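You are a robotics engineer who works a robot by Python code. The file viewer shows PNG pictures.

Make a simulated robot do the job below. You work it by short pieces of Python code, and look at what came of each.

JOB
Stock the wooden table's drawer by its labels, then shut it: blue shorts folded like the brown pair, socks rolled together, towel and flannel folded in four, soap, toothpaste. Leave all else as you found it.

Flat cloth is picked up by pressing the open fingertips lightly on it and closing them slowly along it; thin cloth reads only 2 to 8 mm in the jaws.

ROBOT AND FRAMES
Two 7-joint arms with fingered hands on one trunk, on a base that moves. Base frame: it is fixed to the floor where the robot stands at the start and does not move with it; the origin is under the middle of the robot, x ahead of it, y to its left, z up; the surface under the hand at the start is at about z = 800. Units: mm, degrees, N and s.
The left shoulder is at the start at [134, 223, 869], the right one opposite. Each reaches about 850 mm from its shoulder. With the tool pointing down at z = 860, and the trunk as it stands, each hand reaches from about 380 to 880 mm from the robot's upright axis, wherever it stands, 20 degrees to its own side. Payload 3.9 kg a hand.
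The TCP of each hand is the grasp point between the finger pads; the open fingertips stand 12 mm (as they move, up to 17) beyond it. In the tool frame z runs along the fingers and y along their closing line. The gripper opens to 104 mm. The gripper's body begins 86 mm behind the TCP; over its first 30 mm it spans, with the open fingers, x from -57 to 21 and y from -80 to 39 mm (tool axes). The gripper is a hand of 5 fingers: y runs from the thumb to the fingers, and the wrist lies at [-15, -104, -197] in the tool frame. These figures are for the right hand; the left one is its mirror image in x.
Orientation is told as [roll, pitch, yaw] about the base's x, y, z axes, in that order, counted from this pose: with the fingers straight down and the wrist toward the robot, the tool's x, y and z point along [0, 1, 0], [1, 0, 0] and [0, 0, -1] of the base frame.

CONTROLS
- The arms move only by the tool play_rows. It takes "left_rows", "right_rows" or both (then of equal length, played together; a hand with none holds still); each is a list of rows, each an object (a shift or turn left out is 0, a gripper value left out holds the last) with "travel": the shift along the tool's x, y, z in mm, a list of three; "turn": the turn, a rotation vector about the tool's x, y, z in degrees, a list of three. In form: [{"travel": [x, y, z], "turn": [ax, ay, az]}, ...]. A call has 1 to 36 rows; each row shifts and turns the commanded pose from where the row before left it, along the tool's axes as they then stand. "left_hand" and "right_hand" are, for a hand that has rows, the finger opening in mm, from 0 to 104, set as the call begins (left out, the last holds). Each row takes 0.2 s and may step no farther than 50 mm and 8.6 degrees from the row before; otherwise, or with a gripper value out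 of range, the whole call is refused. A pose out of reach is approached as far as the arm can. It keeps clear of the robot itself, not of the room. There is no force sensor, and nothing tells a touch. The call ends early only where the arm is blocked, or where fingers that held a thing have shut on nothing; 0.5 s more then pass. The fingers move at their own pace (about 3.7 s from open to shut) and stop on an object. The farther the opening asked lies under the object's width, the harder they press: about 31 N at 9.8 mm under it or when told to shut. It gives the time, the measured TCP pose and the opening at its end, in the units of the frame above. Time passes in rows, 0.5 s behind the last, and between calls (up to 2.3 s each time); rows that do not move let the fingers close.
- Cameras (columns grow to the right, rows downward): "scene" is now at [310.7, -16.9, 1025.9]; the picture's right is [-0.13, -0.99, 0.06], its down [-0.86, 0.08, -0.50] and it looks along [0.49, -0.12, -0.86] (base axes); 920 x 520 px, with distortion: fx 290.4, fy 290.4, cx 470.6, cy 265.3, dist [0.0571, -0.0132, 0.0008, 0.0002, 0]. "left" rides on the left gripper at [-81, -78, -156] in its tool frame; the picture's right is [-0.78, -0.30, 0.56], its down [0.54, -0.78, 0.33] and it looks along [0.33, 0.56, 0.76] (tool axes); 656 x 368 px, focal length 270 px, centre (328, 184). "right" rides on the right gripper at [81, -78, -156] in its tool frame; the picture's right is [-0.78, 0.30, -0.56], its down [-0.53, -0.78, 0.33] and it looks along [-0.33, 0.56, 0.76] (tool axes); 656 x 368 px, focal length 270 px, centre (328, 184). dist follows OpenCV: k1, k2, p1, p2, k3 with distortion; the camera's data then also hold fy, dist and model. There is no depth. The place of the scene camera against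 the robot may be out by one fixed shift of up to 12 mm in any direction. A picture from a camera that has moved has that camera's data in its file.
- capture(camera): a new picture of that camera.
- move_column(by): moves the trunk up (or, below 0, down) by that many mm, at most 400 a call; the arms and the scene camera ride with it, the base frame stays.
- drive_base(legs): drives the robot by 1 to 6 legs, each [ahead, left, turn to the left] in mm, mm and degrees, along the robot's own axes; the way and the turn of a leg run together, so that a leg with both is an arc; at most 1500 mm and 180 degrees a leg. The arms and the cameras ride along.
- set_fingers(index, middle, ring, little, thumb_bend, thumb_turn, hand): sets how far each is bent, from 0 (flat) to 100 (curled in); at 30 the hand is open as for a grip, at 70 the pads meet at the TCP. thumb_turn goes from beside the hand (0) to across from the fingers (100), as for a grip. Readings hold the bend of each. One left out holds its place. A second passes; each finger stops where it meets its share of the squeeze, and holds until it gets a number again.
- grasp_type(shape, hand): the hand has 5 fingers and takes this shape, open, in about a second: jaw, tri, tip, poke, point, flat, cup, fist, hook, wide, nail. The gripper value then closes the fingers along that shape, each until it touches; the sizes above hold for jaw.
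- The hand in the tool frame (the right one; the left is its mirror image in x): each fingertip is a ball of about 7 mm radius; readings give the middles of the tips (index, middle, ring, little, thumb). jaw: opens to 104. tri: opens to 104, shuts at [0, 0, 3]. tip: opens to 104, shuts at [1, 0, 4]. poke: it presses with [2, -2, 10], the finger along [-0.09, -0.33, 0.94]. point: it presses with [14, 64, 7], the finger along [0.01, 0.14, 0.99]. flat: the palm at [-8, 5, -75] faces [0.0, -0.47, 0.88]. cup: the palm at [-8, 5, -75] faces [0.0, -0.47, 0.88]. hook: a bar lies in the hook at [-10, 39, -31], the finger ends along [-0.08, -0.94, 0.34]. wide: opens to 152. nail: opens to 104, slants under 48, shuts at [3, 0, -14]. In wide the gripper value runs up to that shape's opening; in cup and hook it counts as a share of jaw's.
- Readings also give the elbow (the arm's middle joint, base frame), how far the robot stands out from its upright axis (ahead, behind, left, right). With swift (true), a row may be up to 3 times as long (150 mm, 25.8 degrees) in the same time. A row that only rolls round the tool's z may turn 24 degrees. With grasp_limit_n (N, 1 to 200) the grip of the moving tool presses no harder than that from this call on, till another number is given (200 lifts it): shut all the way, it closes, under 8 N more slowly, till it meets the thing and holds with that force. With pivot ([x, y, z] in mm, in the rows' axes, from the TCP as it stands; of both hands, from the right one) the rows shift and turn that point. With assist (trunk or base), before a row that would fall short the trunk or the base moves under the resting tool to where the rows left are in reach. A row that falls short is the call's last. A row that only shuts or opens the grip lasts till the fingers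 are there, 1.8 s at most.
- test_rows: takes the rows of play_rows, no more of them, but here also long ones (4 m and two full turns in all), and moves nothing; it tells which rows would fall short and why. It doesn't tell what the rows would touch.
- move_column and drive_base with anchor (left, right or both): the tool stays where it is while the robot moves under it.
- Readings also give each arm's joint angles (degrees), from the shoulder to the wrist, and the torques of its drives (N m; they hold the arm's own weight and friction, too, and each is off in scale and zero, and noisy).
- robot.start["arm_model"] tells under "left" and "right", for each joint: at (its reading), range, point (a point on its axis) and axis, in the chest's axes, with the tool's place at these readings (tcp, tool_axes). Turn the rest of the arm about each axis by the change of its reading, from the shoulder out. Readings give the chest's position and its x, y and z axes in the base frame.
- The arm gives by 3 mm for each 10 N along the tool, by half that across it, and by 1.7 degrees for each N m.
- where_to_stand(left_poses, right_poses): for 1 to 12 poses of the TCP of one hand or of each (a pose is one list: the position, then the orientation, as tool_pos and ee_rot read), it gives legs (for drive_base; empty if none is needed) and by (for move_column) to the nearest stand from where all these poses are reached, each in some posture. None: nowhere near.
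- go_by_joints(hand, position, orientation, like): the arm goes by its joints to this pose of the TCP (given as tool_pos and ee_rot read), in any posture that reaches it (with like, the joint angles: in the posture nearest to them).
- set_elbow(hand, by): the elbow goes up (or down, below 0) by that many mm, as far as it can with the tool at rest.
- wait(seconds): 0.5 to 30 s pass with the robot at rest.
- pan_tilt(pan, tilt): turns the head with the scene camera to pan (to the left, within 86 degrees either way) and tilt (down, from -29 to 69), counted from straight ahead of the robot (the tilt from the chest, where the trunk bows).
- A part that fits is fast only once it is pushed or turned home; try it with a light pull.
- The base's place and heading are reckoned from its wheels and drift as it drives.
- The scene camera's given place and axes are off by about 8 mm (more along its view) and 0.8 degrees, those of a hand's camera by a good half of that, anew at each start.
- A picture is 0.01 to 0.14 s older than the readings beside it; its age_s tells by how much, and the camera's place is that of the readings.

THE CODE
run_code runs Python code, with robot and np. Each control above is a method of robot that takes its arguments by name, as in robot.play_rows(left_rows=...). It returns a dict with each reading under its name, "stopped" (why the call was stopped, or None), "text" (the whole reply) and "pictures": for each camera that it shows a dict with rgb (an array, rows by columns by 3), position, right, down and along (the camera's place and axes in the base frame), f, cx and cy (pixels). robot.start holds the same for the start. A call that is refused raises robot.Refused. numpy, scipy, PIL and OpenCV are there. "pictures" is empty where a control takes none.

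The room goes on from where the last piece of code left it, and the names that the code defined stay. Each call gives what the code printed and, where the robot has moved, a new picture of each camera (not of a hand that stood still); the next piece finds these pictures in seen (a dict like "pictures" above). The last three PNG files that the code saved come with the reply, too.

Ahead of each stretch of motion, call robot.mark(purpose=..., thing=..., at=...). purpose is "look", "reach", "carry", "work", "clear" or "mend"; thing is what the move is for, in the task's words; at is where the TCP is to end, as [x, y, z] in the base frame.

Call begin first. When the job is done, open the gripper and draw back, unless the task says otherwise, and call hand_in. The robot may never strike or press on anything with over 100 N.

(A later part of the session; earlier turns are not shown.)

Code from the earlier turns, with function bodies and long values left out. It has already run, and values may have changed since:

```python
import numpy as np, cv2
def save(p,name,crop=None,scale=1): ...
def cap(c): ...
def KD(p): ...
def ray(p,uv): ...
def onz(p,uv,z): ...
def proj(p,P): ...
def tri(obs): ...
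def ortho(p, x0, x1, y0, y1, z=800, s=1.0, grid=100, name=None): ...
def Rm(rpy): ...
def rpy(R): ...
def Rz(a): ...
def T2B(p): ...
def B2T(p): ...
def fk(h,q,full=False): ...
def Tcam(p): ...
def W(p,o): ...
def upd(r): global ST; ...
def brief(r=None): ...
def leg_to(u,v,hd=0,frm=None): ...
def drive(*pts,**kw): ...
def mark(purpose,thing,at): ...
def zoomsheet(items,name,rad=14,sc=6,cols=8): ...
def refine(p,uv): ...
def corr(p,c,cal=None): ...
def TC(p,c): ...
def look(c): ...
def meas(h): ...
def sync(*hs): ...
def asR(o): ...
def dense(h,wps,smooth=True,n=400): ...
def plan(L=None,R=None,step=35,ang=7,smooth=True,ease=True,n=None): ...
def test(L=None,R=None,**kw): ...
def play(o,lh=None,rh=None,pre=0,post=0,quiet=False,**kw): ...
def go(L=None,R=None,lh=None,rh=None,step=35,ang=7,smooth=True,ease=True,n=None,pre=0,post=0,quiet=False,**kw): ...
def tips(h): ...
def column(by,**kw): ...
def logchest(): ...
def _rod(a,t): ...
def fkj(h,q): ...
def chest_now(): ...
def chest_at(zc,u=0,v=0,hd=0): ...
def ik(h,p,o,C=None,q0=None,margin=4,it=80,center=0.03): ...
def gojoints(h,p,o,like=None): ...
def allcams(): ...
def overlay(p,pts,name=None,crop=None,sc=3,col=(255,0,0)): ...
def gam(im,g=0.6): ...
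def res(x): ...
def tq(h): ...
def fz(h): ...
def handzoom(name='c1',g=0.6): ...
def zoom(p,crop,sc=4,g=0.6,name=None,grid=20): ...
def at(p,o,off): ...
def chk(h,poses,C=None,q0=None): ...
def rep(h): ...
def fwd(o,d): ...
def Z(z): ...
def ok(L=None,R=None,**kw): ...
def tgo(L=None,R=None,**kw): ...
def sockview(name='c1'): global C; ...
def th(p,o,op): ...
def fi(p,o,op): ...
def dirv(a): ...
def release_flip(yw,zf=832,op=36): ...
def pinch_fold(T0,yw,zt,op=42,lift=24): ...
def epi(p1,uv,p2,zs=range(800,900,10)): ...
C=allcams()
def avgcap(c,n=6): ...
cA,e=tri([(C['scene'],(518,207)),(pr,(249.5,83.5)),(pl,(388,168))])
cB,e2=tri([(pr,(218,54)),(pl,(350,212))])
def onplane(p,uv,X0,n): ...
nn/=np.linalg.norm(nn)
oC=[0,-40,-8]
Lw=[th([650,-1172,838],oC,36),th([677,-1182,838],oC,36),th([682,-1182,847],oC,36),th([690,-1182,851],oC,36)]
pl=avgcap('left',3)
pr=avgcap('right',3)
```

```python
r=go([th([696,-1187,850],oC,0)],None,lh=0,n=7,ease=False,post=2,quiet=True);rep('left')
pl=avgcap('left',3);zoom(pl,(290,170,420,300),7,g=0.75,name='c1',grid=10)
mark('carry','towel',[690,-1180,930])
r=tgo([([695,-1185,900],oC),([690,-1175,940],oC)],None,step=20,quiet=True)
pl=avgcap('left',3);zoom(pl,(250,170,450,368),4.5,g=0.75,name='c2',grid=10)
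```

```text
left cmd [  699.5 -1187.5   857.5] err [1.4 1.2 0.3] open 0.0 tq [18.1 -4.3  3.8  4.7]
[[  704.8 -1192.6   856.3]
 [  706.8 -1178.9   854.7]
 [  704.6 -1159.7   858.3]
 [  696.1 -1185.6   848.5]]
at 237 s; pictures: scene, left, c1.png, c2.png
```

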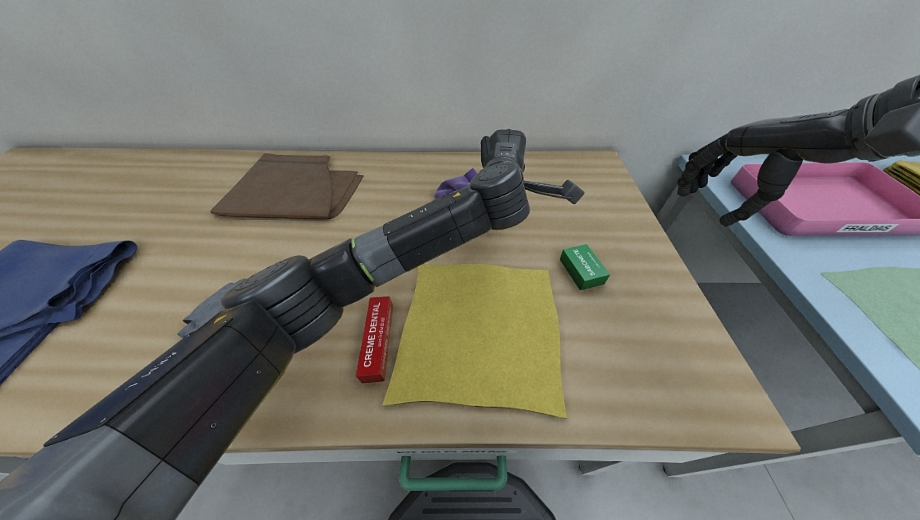

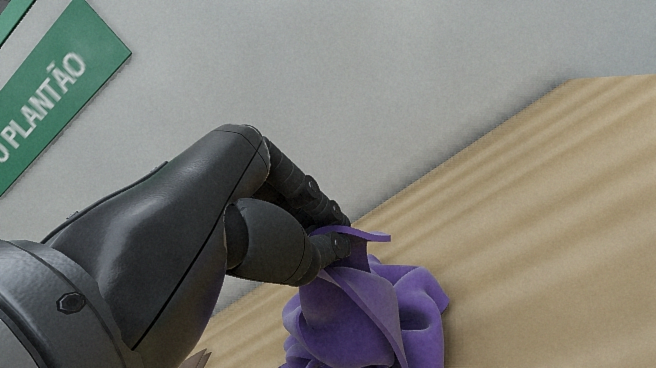

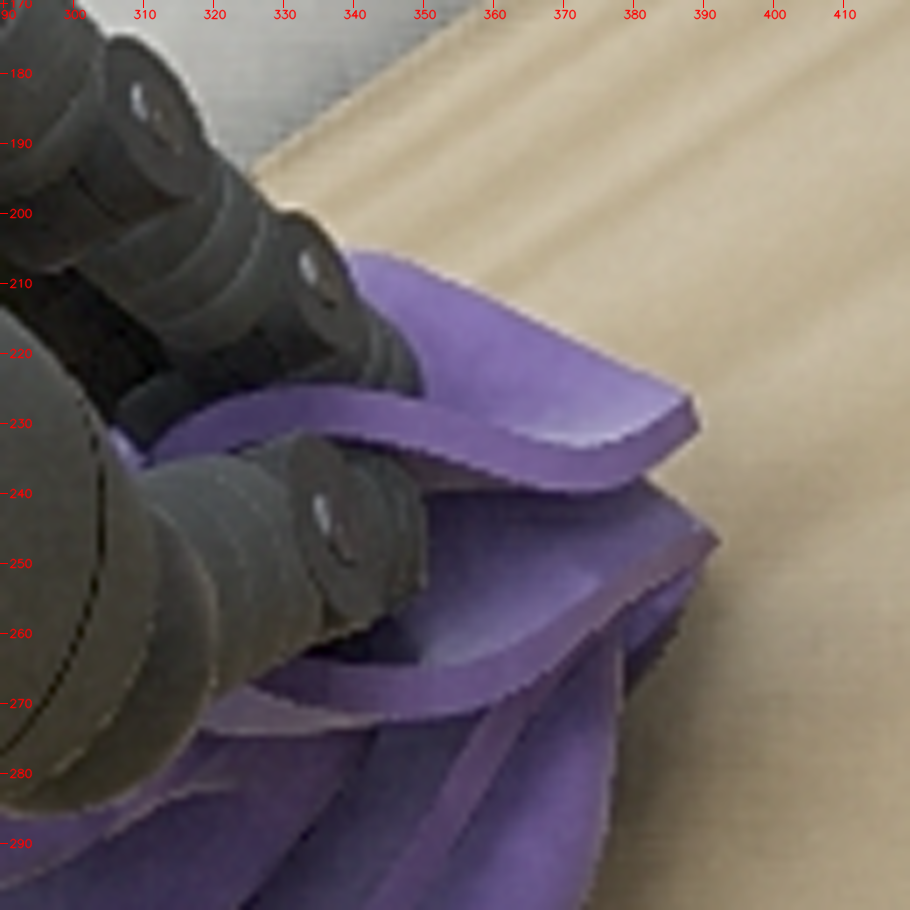

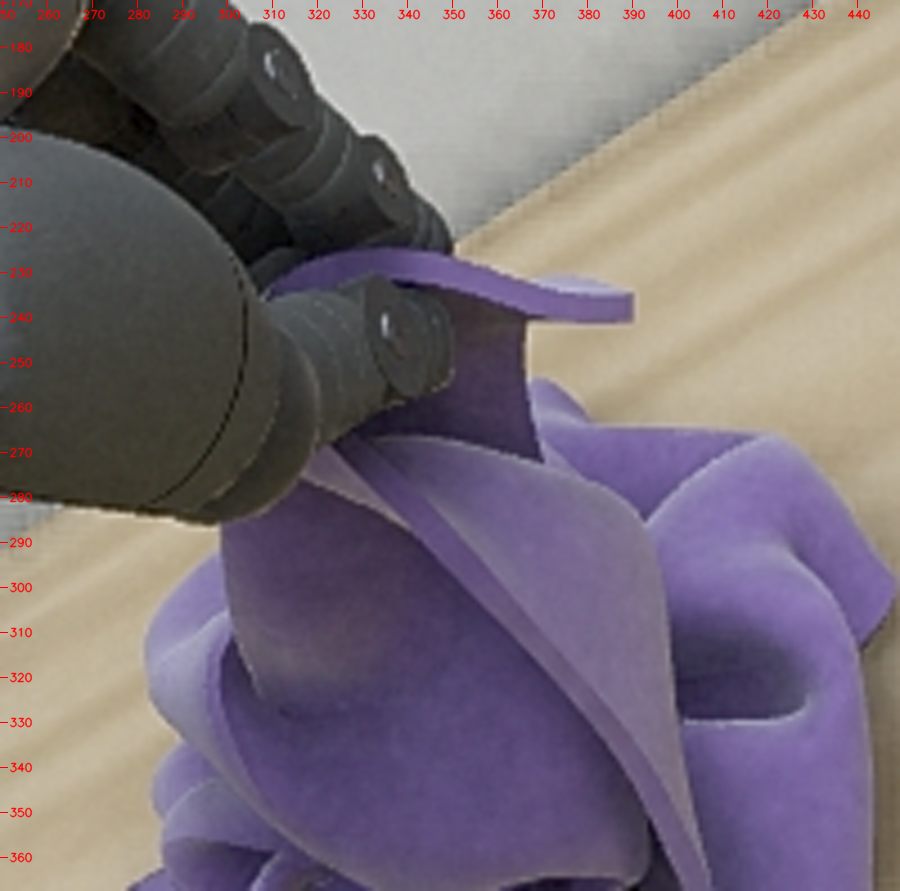

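```python
mark('carry','towel',[620,-1060,1420])
r=tgo([([700,-1130,1100],[0,-43,-12]),([680,-1090,1280],[0,-50,-20]),([620,-1060,1420],[0,-58,-25])],None,step=38)
r=upd(robot.pan_tilt(pan=0,tilt=16))
C=allcams();zoom(C['scene'],(330,60,600,460),2.5,g=0.75,name='c1')
```

```text
left err [ 0.3  2.5 -0.1]
t=241.6 stopped=None base(T)=[   11.7 -1079.6] hd=-1.1 chest=[   16.8 -1079.6  1099. ] trunk=[-216.0, 176.0] out=[630.0, 410.0, 390.0, 610.0]
 left p=[  620.3 -1057.5  1419.9] o=[  0.1 -58.  -24.8] open=0.0 elbow=[ 362.3 -776.9 1195. ] q=[112.  18. -43.  80.  41. -64.  33.]
 right p=[  487.4 -1420.7  1007.5] o=[ 0.  -5.3 24.7] open=48.6 elbow=[  133.4 -1618.7  1085. ] q=[ 82.  77. -55. 111.  89. -69.   8.]
at 244 s; pictures: scene, left, c1.png
```

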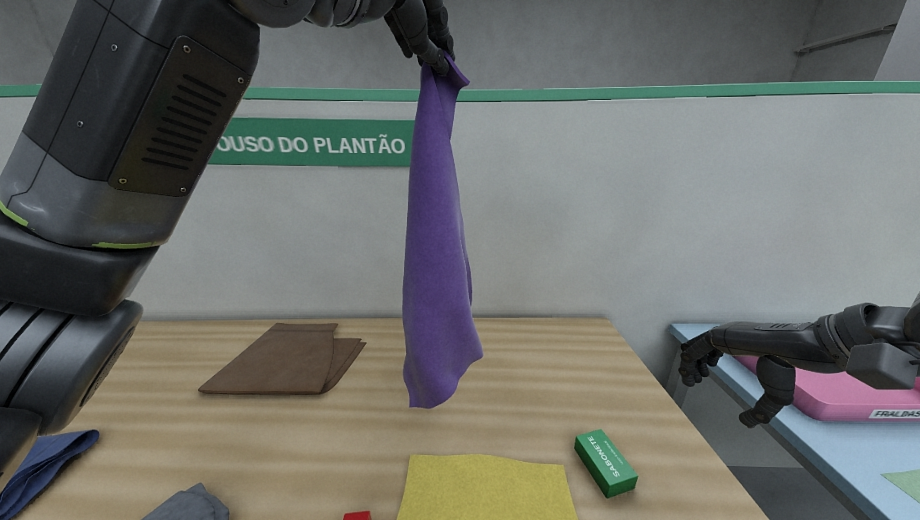

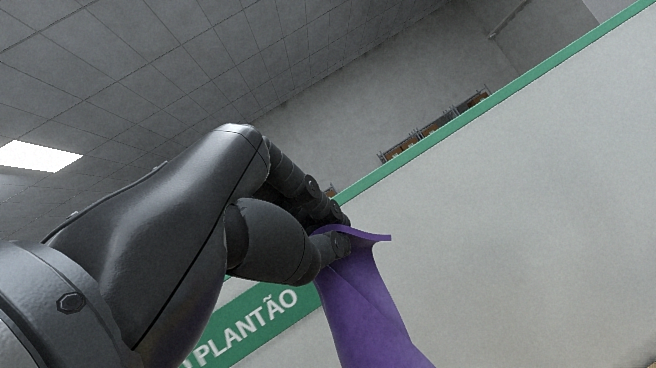

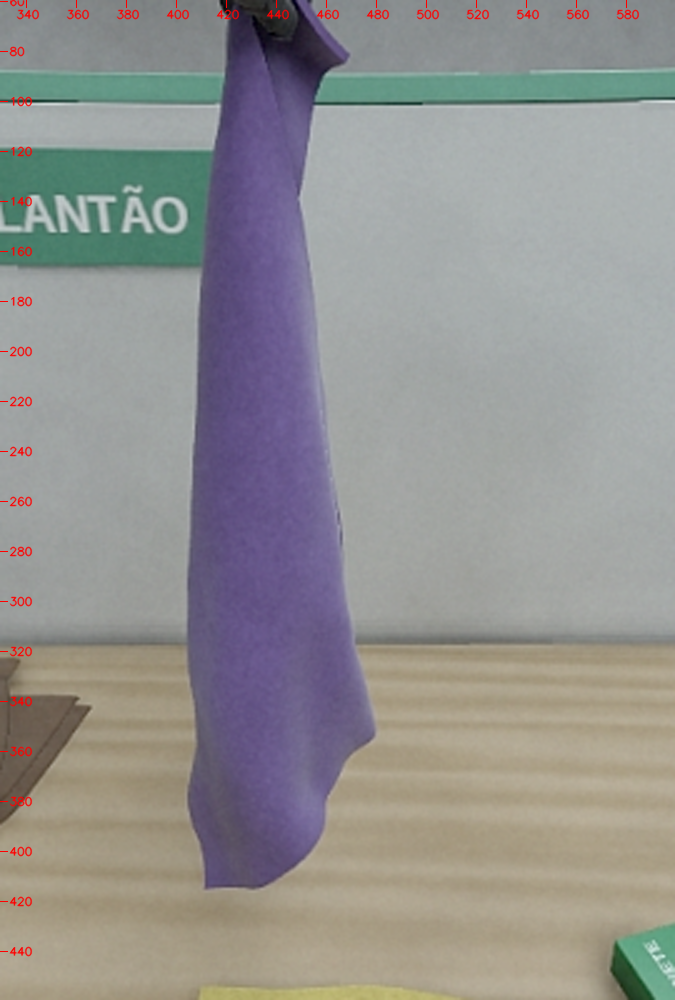

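```python
ps=avgcap('scene',4)
zoom(ps,(380,40,520,430),2.6,g=0.75,name='c1')
print(onplane(ps,[(411,412),(481,355),(470,277),(468,83)],np.array([620,0,0.]),np.array([1.,0,0])))
save(look('right'),'c2')
```

```text
[[  620.   -970.4   832.9]
 [  620.  -1110.    969.6]
 [  620.  -1090.3  1129.5]
 [  620.  -1089.   1401.7]]
at 248 s; pictures: c1.png, c2.png
```

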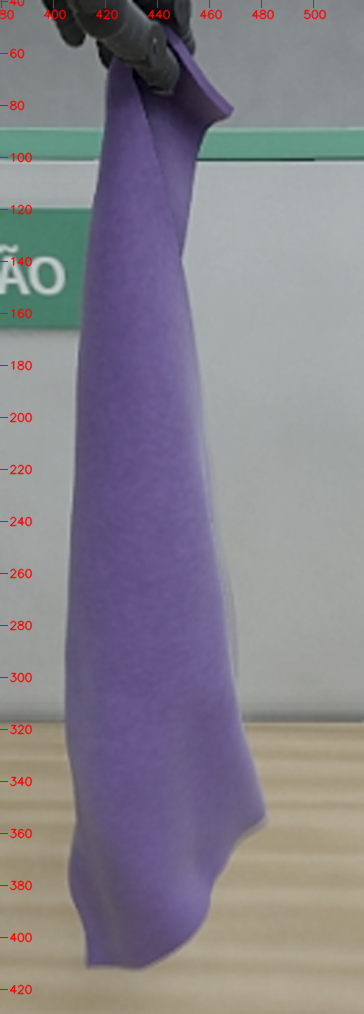

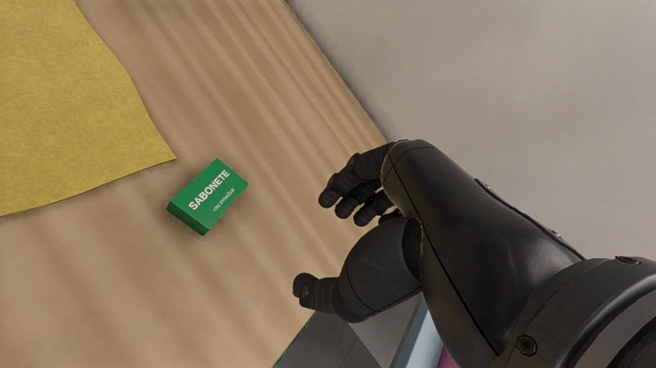

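```python
oG=[75,0,0]
mark('reach','towel',[610,-1100,975])
Rw=[([540,-1330,1000],[40,-3,12]),([590,-1235,985],oG)]
r=tgo(None,Rw,rh=50,step=30,ang=8)
C=allcams();zoom(C['right'],(130,0,450,368),2.6,g=0.75,name='c1');zoom(C['scene'],(380,250,560,430),5,g=0.75,name='c2')
```

```text
right err [ 0.4  0.1 -0.1]
t=251.6 stopped=None base(T)=[   11.7 -1079.6] hd=-1.1 chest=[   17.2 -1079.2  1099.4] trunk=[-216.0, 176.0] out=[650.0, 410.0, 390.0, 560.0]
 left p=[  620.3 -1057.7  1419.9] o=[  0.1 -58.  -24.8] open=0.0 elbow=[ 362.3 -776.9 1195. ] q=[112.  18. -43.  81.  41. -64.  33.]
 right p=[  590.4 -1234.9   984.9] o=[75.   0.1 -0.1] open=48.6 elbow=[  214.8 -1563.4   986. ] q=[ 60.  55. -52.  94. 117. -30.  33.]
at 252 s; pictures: scene, right, c1.png, c2.png
```

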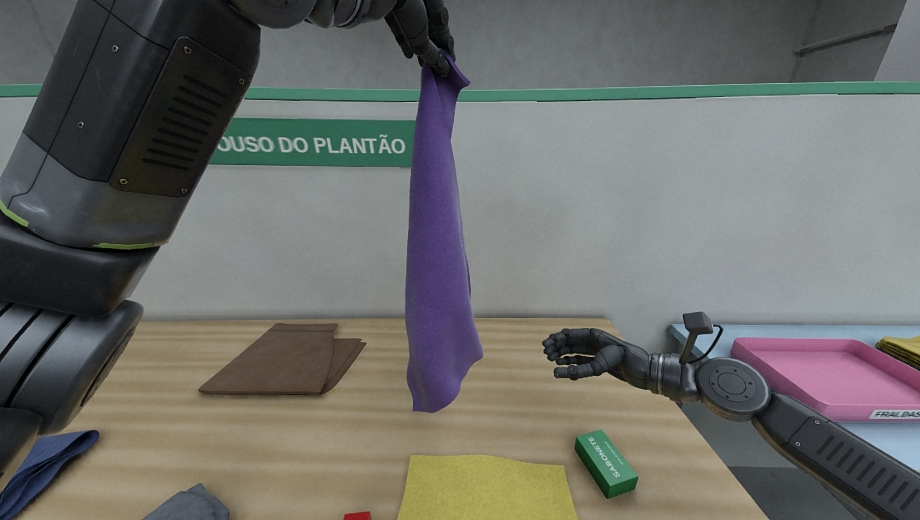

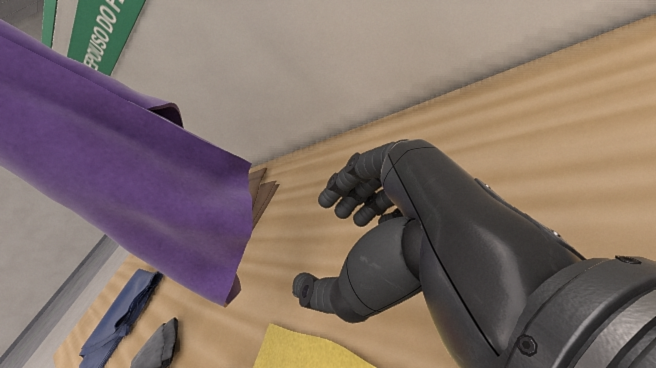

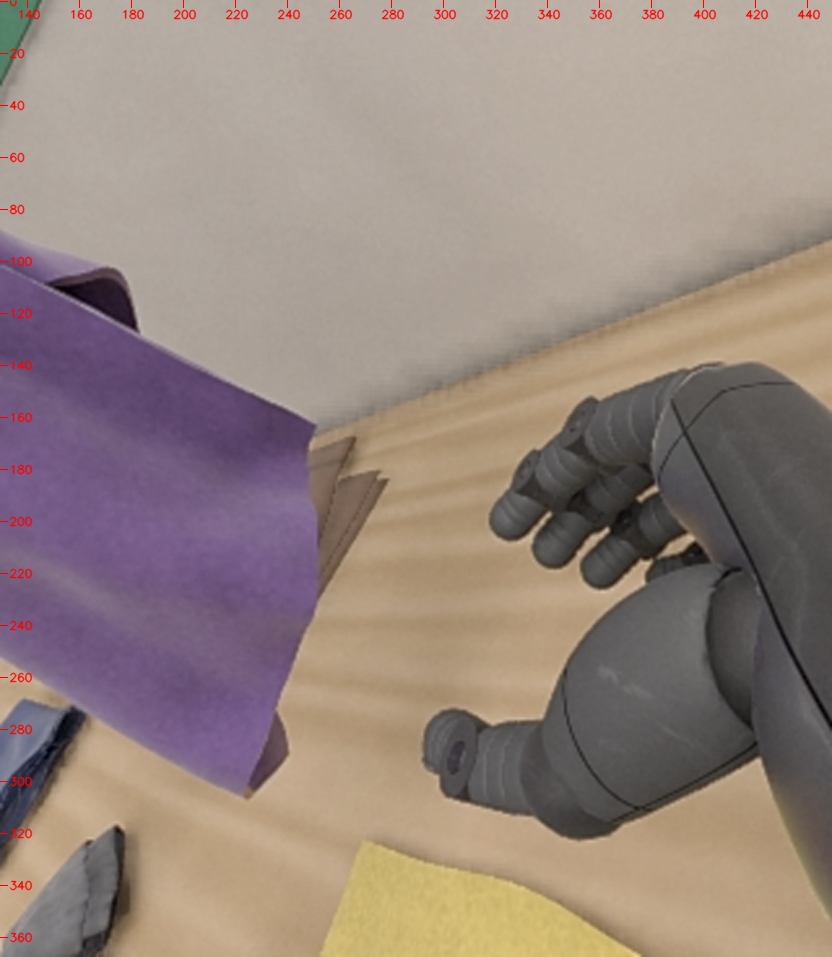

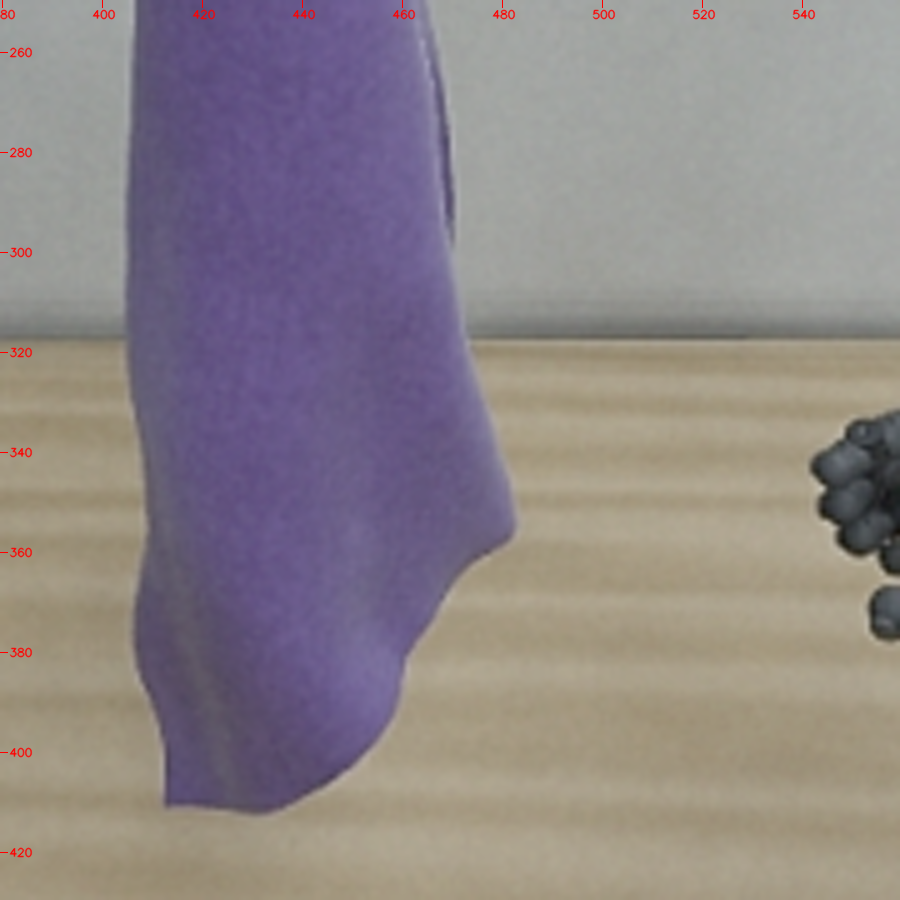

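```python
def curve3(p1,c1,p2,c2,n=200):
    c2=np.array(c2,float);t=np.r_[0,np.cumsum(np.linalg.norm(np.diff(c2,axis=0),axis=1))]
    dd=np.stack([np.interp(np.linspace(0,t[-1],n),t,c2[:,j]) for j in(0,1)],1)
    out=[]
    for uv in c1:
        best=min((tri([(p1,uv),(p2,q)]) for q in dd[::2]),key=lambda a:a[1][0]);out.append(best);print(uv,best)
    return out
print(tri([(C['scene'],(482,356)),(C['right'],(251,163))]))
_=curve3(C['right'],[(248,176),(252,200),(252,225),(245,245),(236,272),(224,306)],C['scene'],[(482,356),(475,361),(468,369),(461,380),(458,392),(450,402),(433,412)])
_=curve3(C['right'],[(235,155),(210,141),(185,128)],C['scene'],[(482,356),(479,342),(474,325),(470,305),(465,270)])
```

```text
(array([  649.8, -1116.1,   988.7]), [35.1, 35.1])
(248, 176) (array([  641.4, -1113.6,   987.3]), [28.5, 28.5])
(252, 200) (array([  631.8, -1111.2,   977.8]), [15.0, 15.0])
(252, 225) (array([  616.1, -1110.9,   973.8]), [1.8, 1.8])
(245, 245) (array([  601.6, -1088.6,   960.3]), [0.1, 0.1])
(236, 272) (array([  575.4, -1070.7,   946.1]), [0.3, 0.3])
(224, 306) (array([  543.6, -1027.9,   918.5]), [1.9, 1.9])
(235, 155) (array([  683.6, -1093.1,  1027. ]), [0.0, 0.0])
(210, 141) (array([  679.3, -1089.1,  1057.2]), [0.2, 0.2])
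(185, 128) (array([  674.3, -1086.1,  1084.2]), [0.1, 0.1])
at 252 s; pictures: none, as the robot has not moved
```

```python
oG=[75,0,28]
Lw=[([520,-1090,1420],[0,-58,-92])]
Rw=[([545,-1280,1000],oG)]
r=tgo(Lw,Rw,step=12,ang=5,post=6)
C=allcams();zoom(C['right'],(130,0,450,368),2.6,g=0.75,name='c1');zoom(C['scene'],(400,250,620,480),4,g=0.75,name='c2')
```

```text
left err [0.1 2.1 0. ]
right err [ 0.4  0.  -0.1]
t=256.0 stopped=None base(T)=[   11.7 -1079.6] hd=-1.1 chest=[   17.6 -1079.3  1099.4] trunk=[-216.0, 176.0] out=[620.0, 410.0, 320.0, 540.0]
 left p=[  520.1 -1087.9  1420. ] o=[  0.  -58.1 -91.8] open=0.0 elbow=[ 373.  -825.8 1186. ] q=[109.   8. -17.  50. 110. -78. -30.]
 right p=[  545.4 -1280.    999.9] o=[74.9  0.2 27.9] open=48.6 elbow=[  246.2 -1540.1   985. ] q=[ 64.  48. -44.  72. 136. -72.   8.]
at 257 s; pictures: scene, right, left, c1.png, c2.png
```

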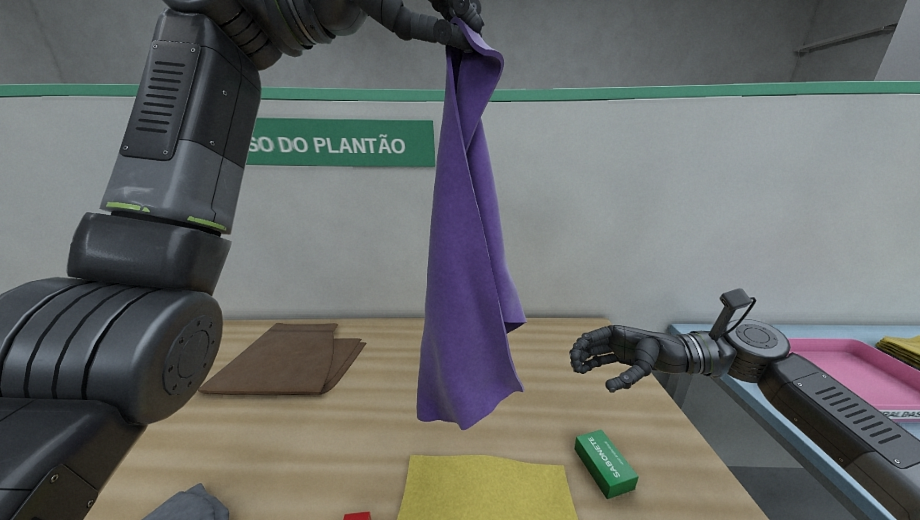

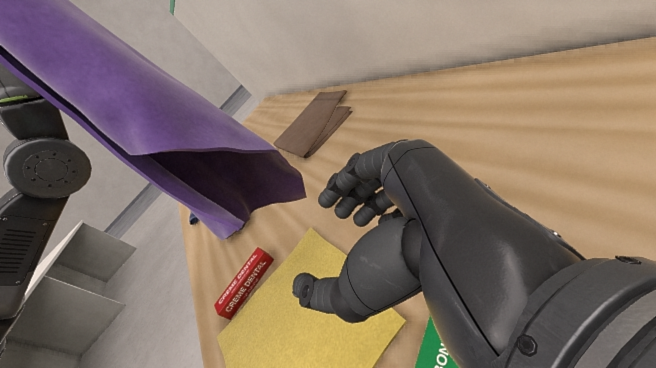

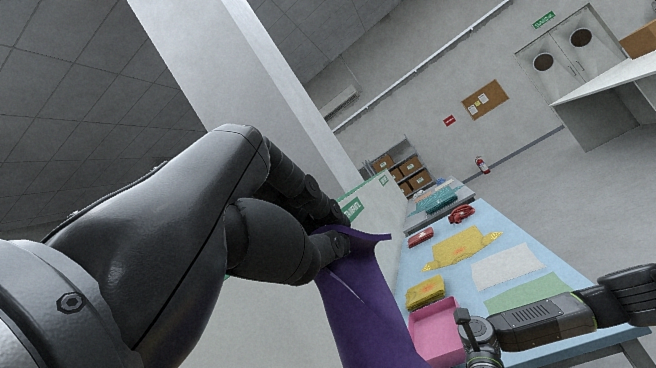

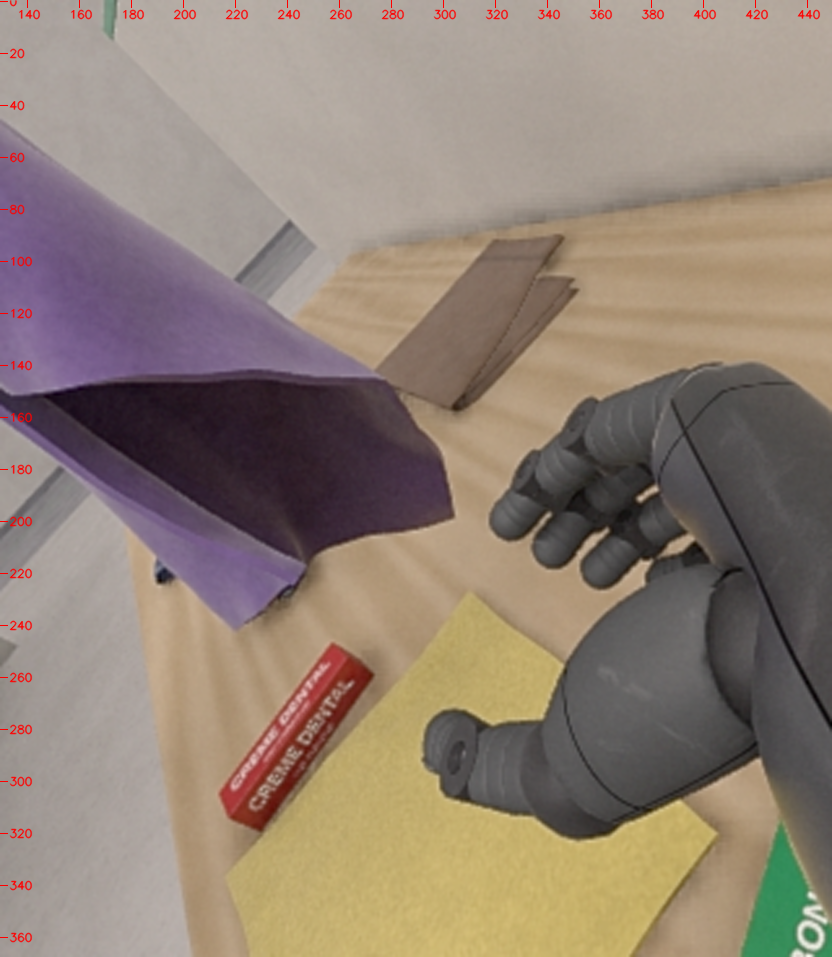

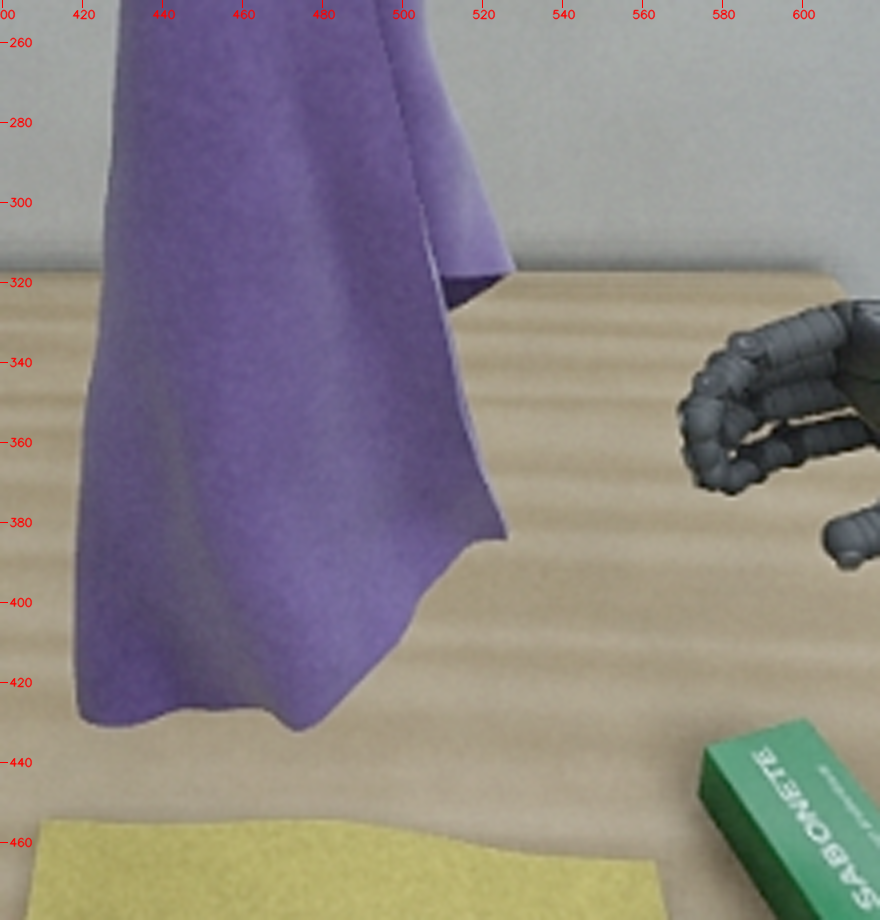

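```python
C=allcams();zoom(C['right'],(100,100,340,280),5,g=0.7,name='c1');zoom(C['scene'],(440,280,560,440),5,g=0.75,name='c2',grid=10)
```

```text
at 259 s; pictures: c1.png, c2.png
```

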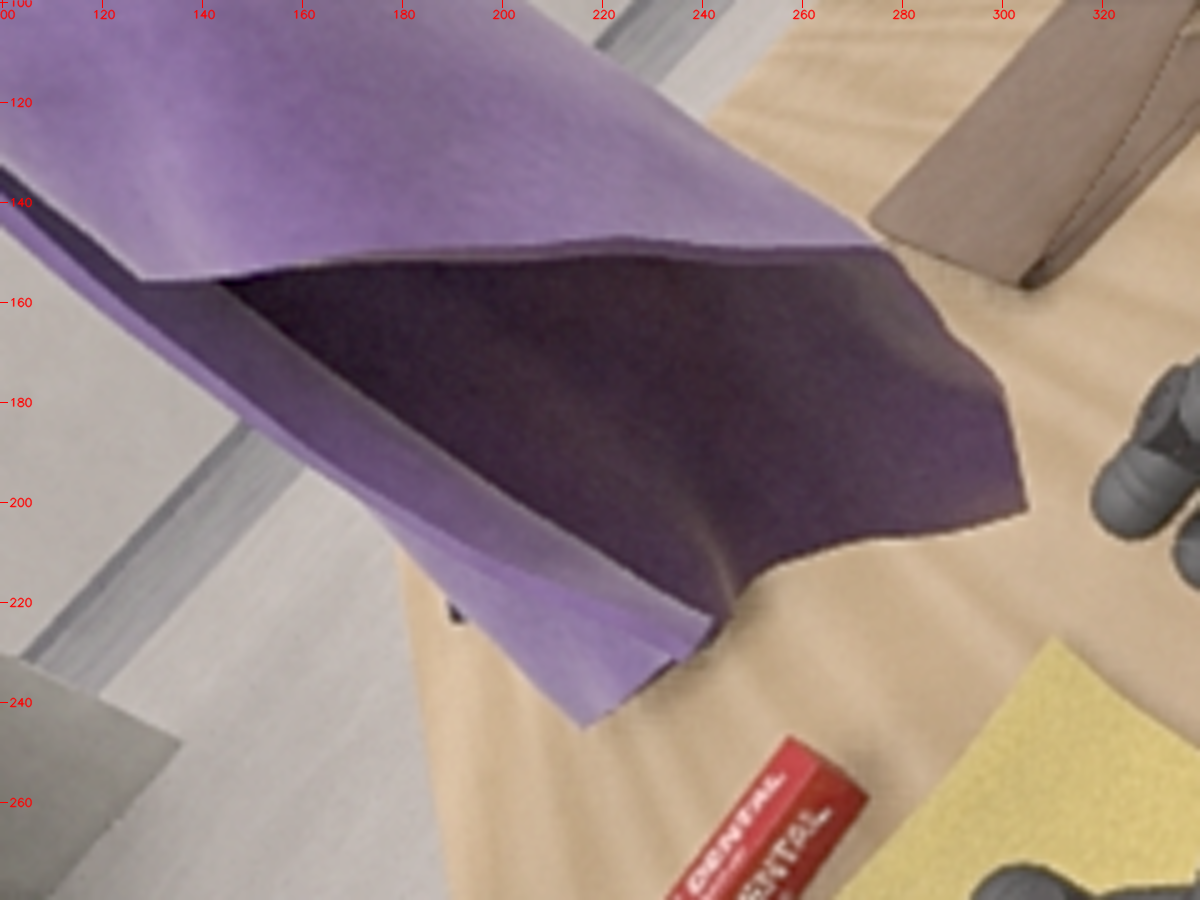

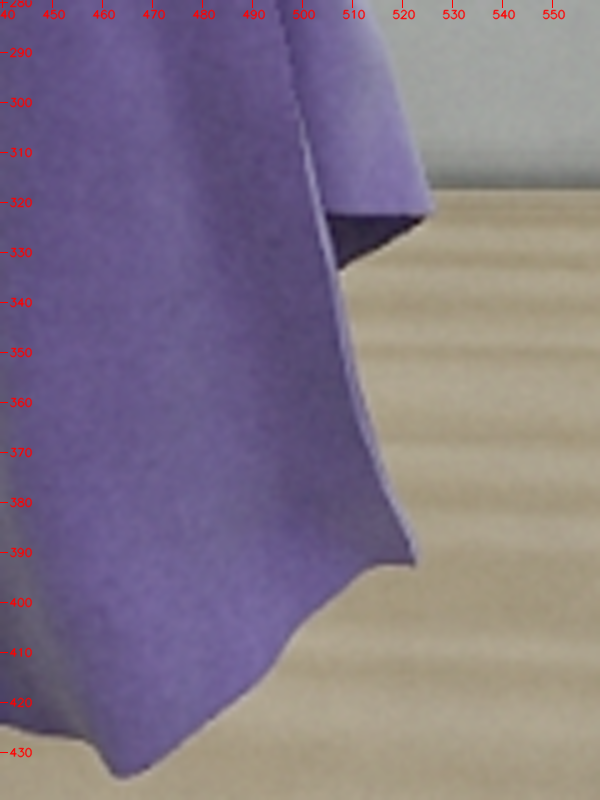

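```python
for q in((233,231),(242,223),(217,245)): print(q,tri([(C['scene'],(522.5,392)),(C['right'],q)]))
print('long hem');_=curve3(C['scene'],[(516,378),(510,360),(505,330)],C['right'],[(233,231),(205,216),(175,198),(140,172),(100,138)])
print('short hem');_=curve3(C['scene'],[(513,393),(503,401)],C['right'],[(233,231),(242,223),(230,236),(217,245)])
print(tri([(C['scene'],(513,393)),(C['right'],(242,223))]),tri([(C['scene'],(464,435)),(C['right'],(217,245))]))
C2=allcams();save(np.hstack([zoom(C2['right'],(160,170,280,270),5,g=0.7),zoom(C2['scene'],(440,340,560,440),5,g=0.75)]),'c1')
```

```text
(233, 231) (array([  496.9, -1161.7,  1006. ]), [1.4, 1.4])
(242, 223) (array([  506. , -1162. ,  1001.2]), [2.2, 2.2])
(217, 245) (array([  481.4, -1161.3,  1014.2]), [7.4, 7.4])
long hem
(516, 378) (array([  491.5, -1149.2,  1038.4]), [0.0, 0.0])
(510, 360) (array([  489.6, -1139.3,  1070.5]), [0.2, 0.2])
(505, 330) (array([  493. , -1131.5,  1114.8]), [0.0, 0.0])
short hem
(513, 393) (array([  505.4, -1149.3,   997.3]), [0.0, 0.0])
(503, 401) (array([  496.6, -1133.9,   991.9]), [0.1, 0.1])
(array([  505.9, -1149.3,   997.1]), [0.2, 0.2]) (array([  457.2, -1078.6,   975.3]), [1.8, 1.8])
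at 259 s; pictures: c1.png
```

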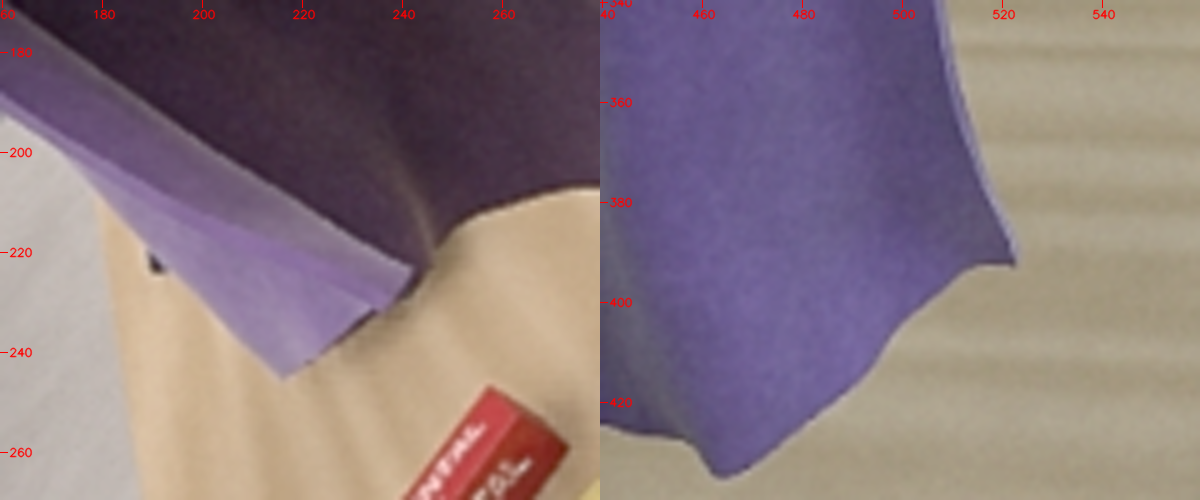

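```python
oG=[73,0,6]
G=np.array([500,-1140,1017.]);tz=asR(oG)[:,2]
r=tgo(None,[(G-tz*75,oG),(G,oG)],step=[22,15],quiet=True)
C=allcams();zoom(C['right'],(220,150,420,330),4.5,g=0.7,name='c1')
```

```text
at 263 s; pictures: scene, right, c1.png
```

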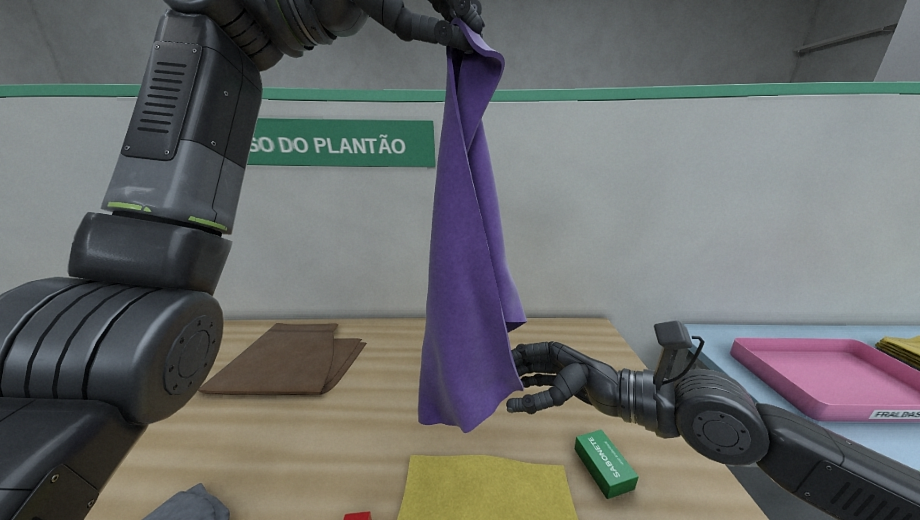

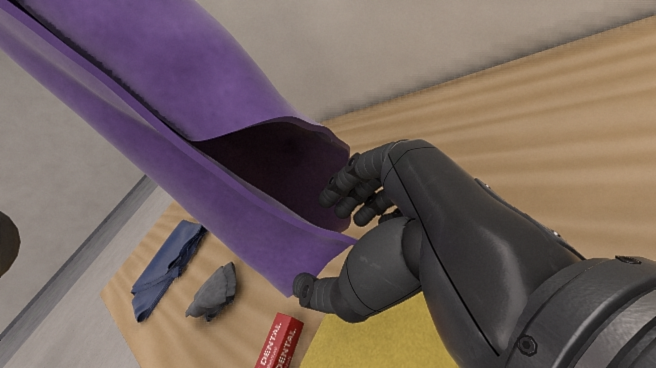

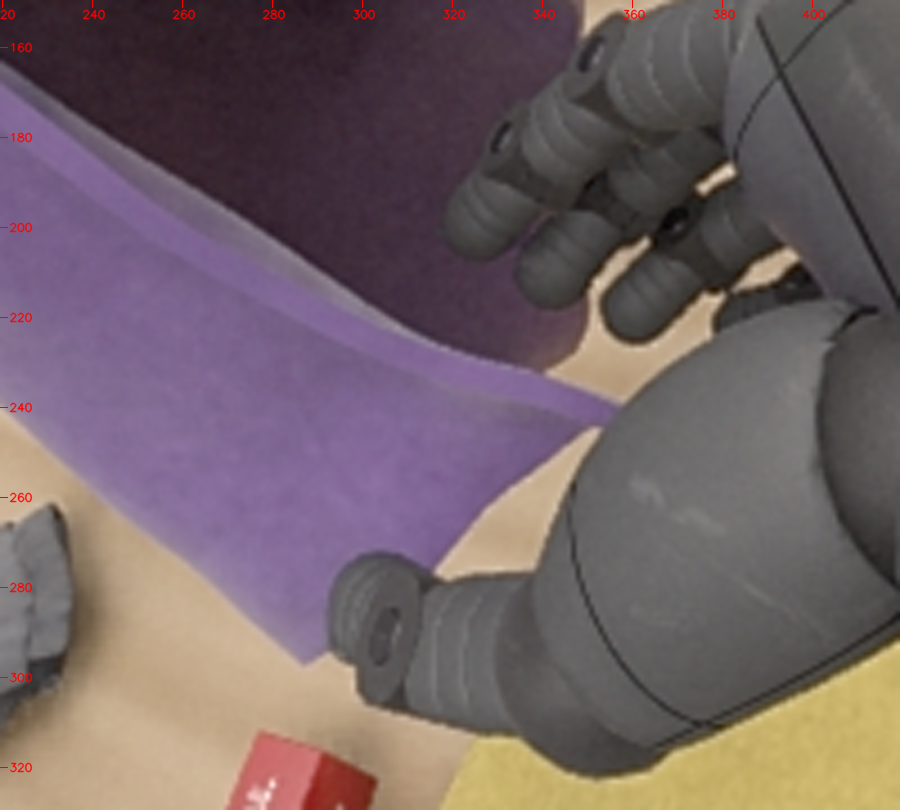

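```python
r=go(None,[(G+tz*2,oG)],rh=0,n=9,ease=False,post=2,quiet=True);rep('right')
zoom(look('right'),(220,150,420,330),4,g=0.7,name='c2')
Lw=[([560,-1000,1440],[0,-48,-60]),([600,-910,1370],[0,-30,-25]),([630,-872,1200],[0,-15,5])]
Rw=[([540,-1200,1130],[55,-4,5]),([595,-1250,1190],[35,-10,3]),([630,-1266,1200],[18,-15,0])]
mark('work','towel',Rw[-1][0])
r=tgo(Lw,Rw,step=26,ang=7,post=2)
C=allcams()
```

```text
right cmd [  499.8 -1138.1  1016.4] err [ 0.2 -1.2 -0. ] open 0.0 tq [15.8  3.5  7.4  1.4]
[[  503.  -1132.4  1021.4]
 [  504.5 -1137.5  1004.5]
 [  501.3 -1147.    990.7]
 [  492.3 -1136.3  1015. ]]
left err [0.6 2.6 0.5]
right err [ 1.1  0.5 -0.2]
t=271.8 stopped=None base(T)=[   11.7 -1079.6] hd=-1.1 chest=[   17.2 -1078.2  1100.2] trunk=[-216.0, 176.0] out=[660.0, 410.0, 480.0, 500.0]
 left p=[ 630.6 -869.4 1200.5] o=[  0.2 -15.2   5. ] open=0.0 elbow=[ 330.  -685.7 1171. ] q=[110.  35. -59.  84.  55. -96.  43.]
 right p=[  631.1 -1265.5  1199.8] o=[ 17.9 -15.   -0. ] open=0.0 elbow=[  293.8 -1505.4  1179. ] q=[113.  40. -68.  82.  76. -74.  46.]
at 273 s; pictures: scene, right, left, c2.png
```

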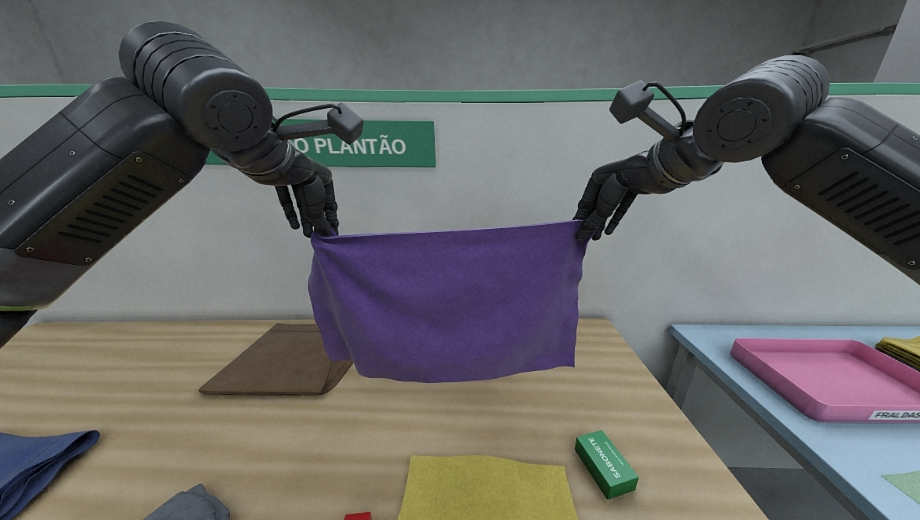

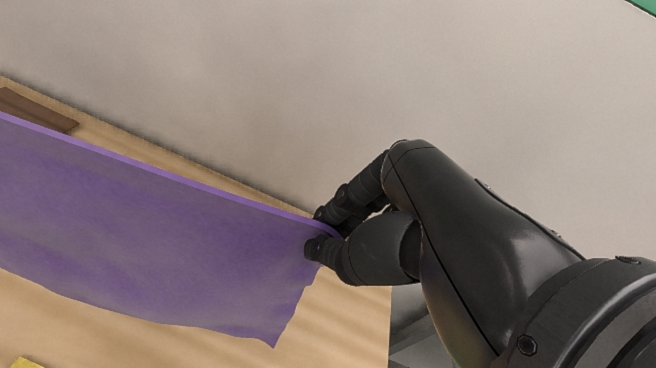

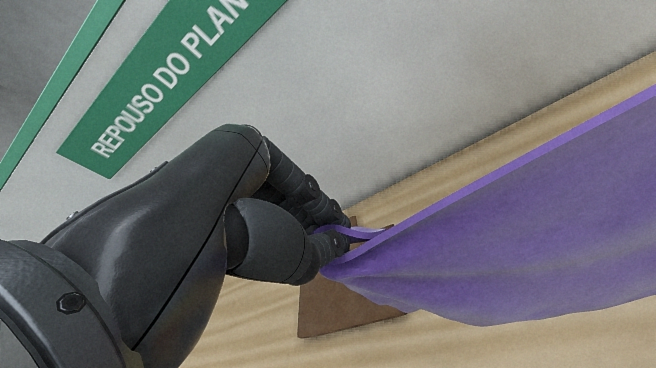

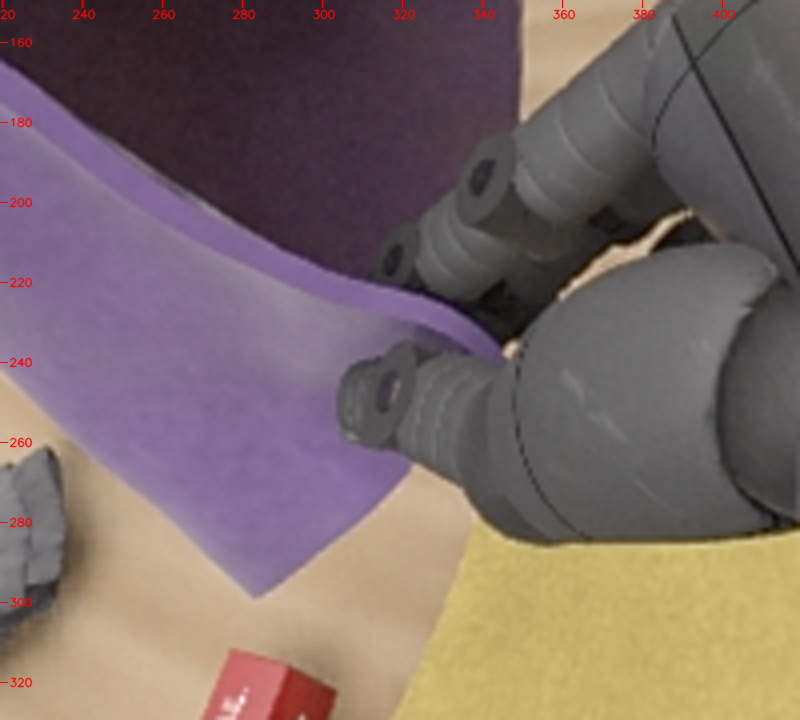

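```python
C=allcams();zoom(C['scene'],(290,200,610,400),4.5,g=0.7,name='c1')
X0=np.array([625,0,0.]);print(onplane(C['scene'],[(313,236),(308,288),(330,360),(353,360),(360,376),(430,383),(574,366),(583,222)],X0,np.array([1.,0,0])))
print(tri([(C['scene'],(574,366)),(C['right'],(273,348))]))
print(tq('left'),tq('right'))
```

```text
[[  625.   -848.2  1202.1]
 [  625.   -822.   1113.2]
 [  625.   -831.    964.9]
 [  625.   -872.    963.2]
 [  625.   -879.5   925.3]
 [  625.  -1010.4   903. ]
 [  625.  -1287.4   939. ]
 [  625.  -1264.5  1220.7]]
(array([  627.7, -1289.9,   936.1]), [1.1, 1.1])
[17.9 -2.3  4.6 -0.1 -1.1  0.6 -0.1] [21.7 -1.9  7.3 -0.8 -0.7  0.5  0. ]
at 273 s; pictures: c1.png
```

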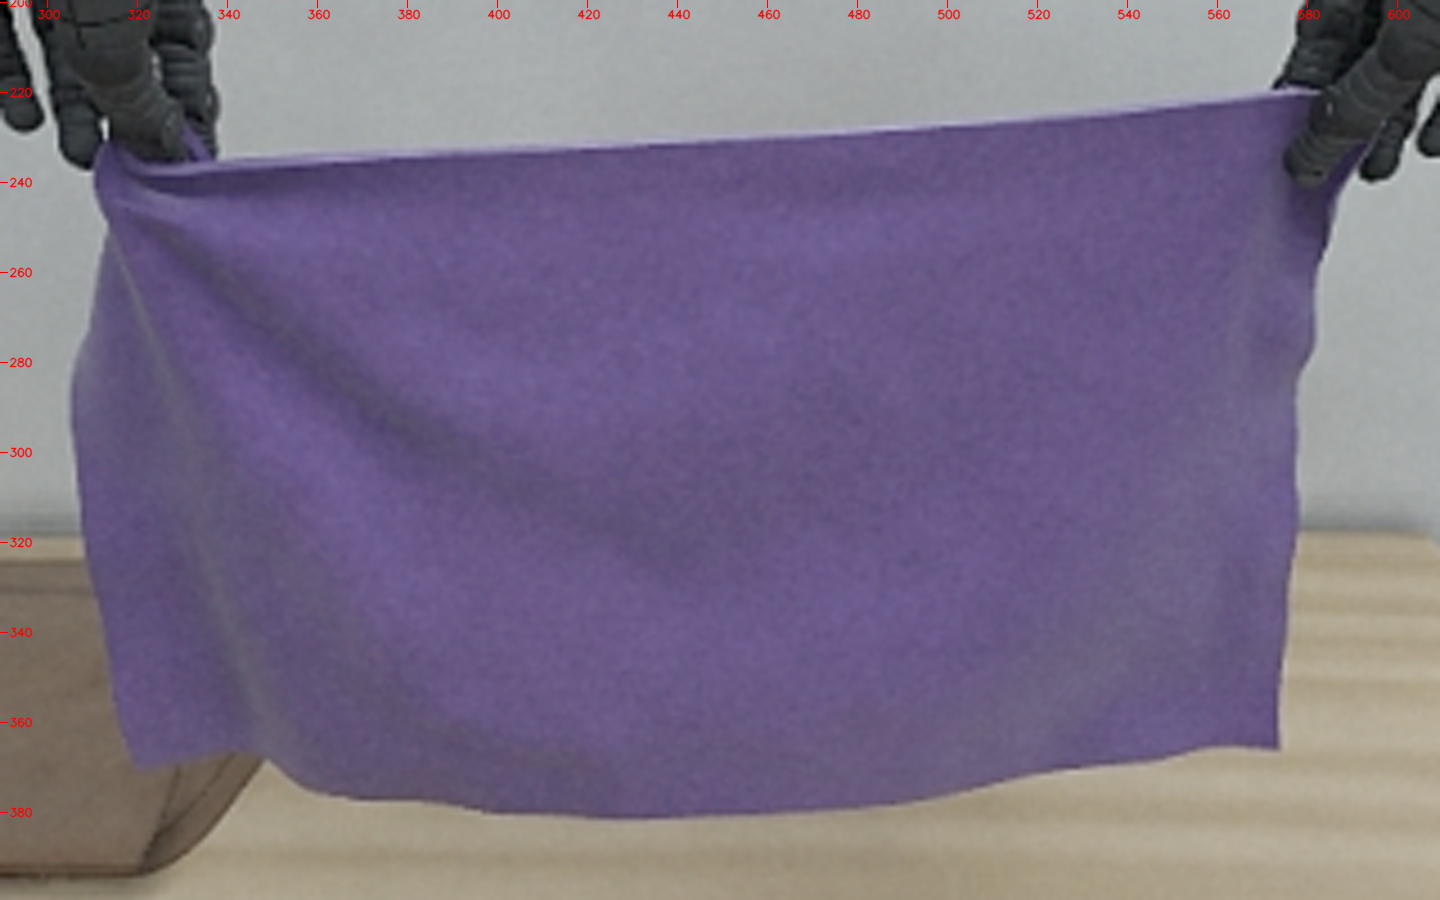

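```python
r=upd(robot.pan_tilt(pan=0,tilt=36))
def two(u,z,pit,vl=-888,vr=-1281,rl=0,rr=10): return ([u,vl,z],[rl,pit,5]),([u,vr,z-3],[rr,pit,0])
W=[two(590,1125,-15),two(598,1085,-15),two(660,1035,-15),two(740,970,-18),two(815,905,-20)]
mark('work','towel',W[-1][1][0])
r=tgo([w[0] for w in W],[w[1] for w in W],step=[14,14,20,20,20])
C=allcams();ortho(C['scene'],480,950,-1400,-720,z=804,s=1.8,grid=50,name='c1')
```

```text
left err [2.1 1.7 0.6]
right err [ 0.4 -0.7  0.6]
t=281.0 stopped=None base(T)=[   11.7 -1079.6] hd=-1.1 chest=[   18.6 -1078.2  1100. ] trunk=[-216.0, 176.0] out=[840.0, 410.0, 400.0, 390.0]
 left p=[ 817.1 -886.3  905.6] o=[  0.1 -19.8   5. ] open=0.0 elbow=[ 370.  -766.4 1039. ] q=[ 85.  20. -69.  49.  34. -48.  45.]
 right p=[  815.4 -1281.7   902.6] o=[  9.7 -20.    0.2] open=0.0 elbow=[  355.8 -1411.4  1054. ] q=[ 88.  22. -78.  43.  63. -33.  29.]
at 281 s; pictures: scene, right, left, c1.png
```

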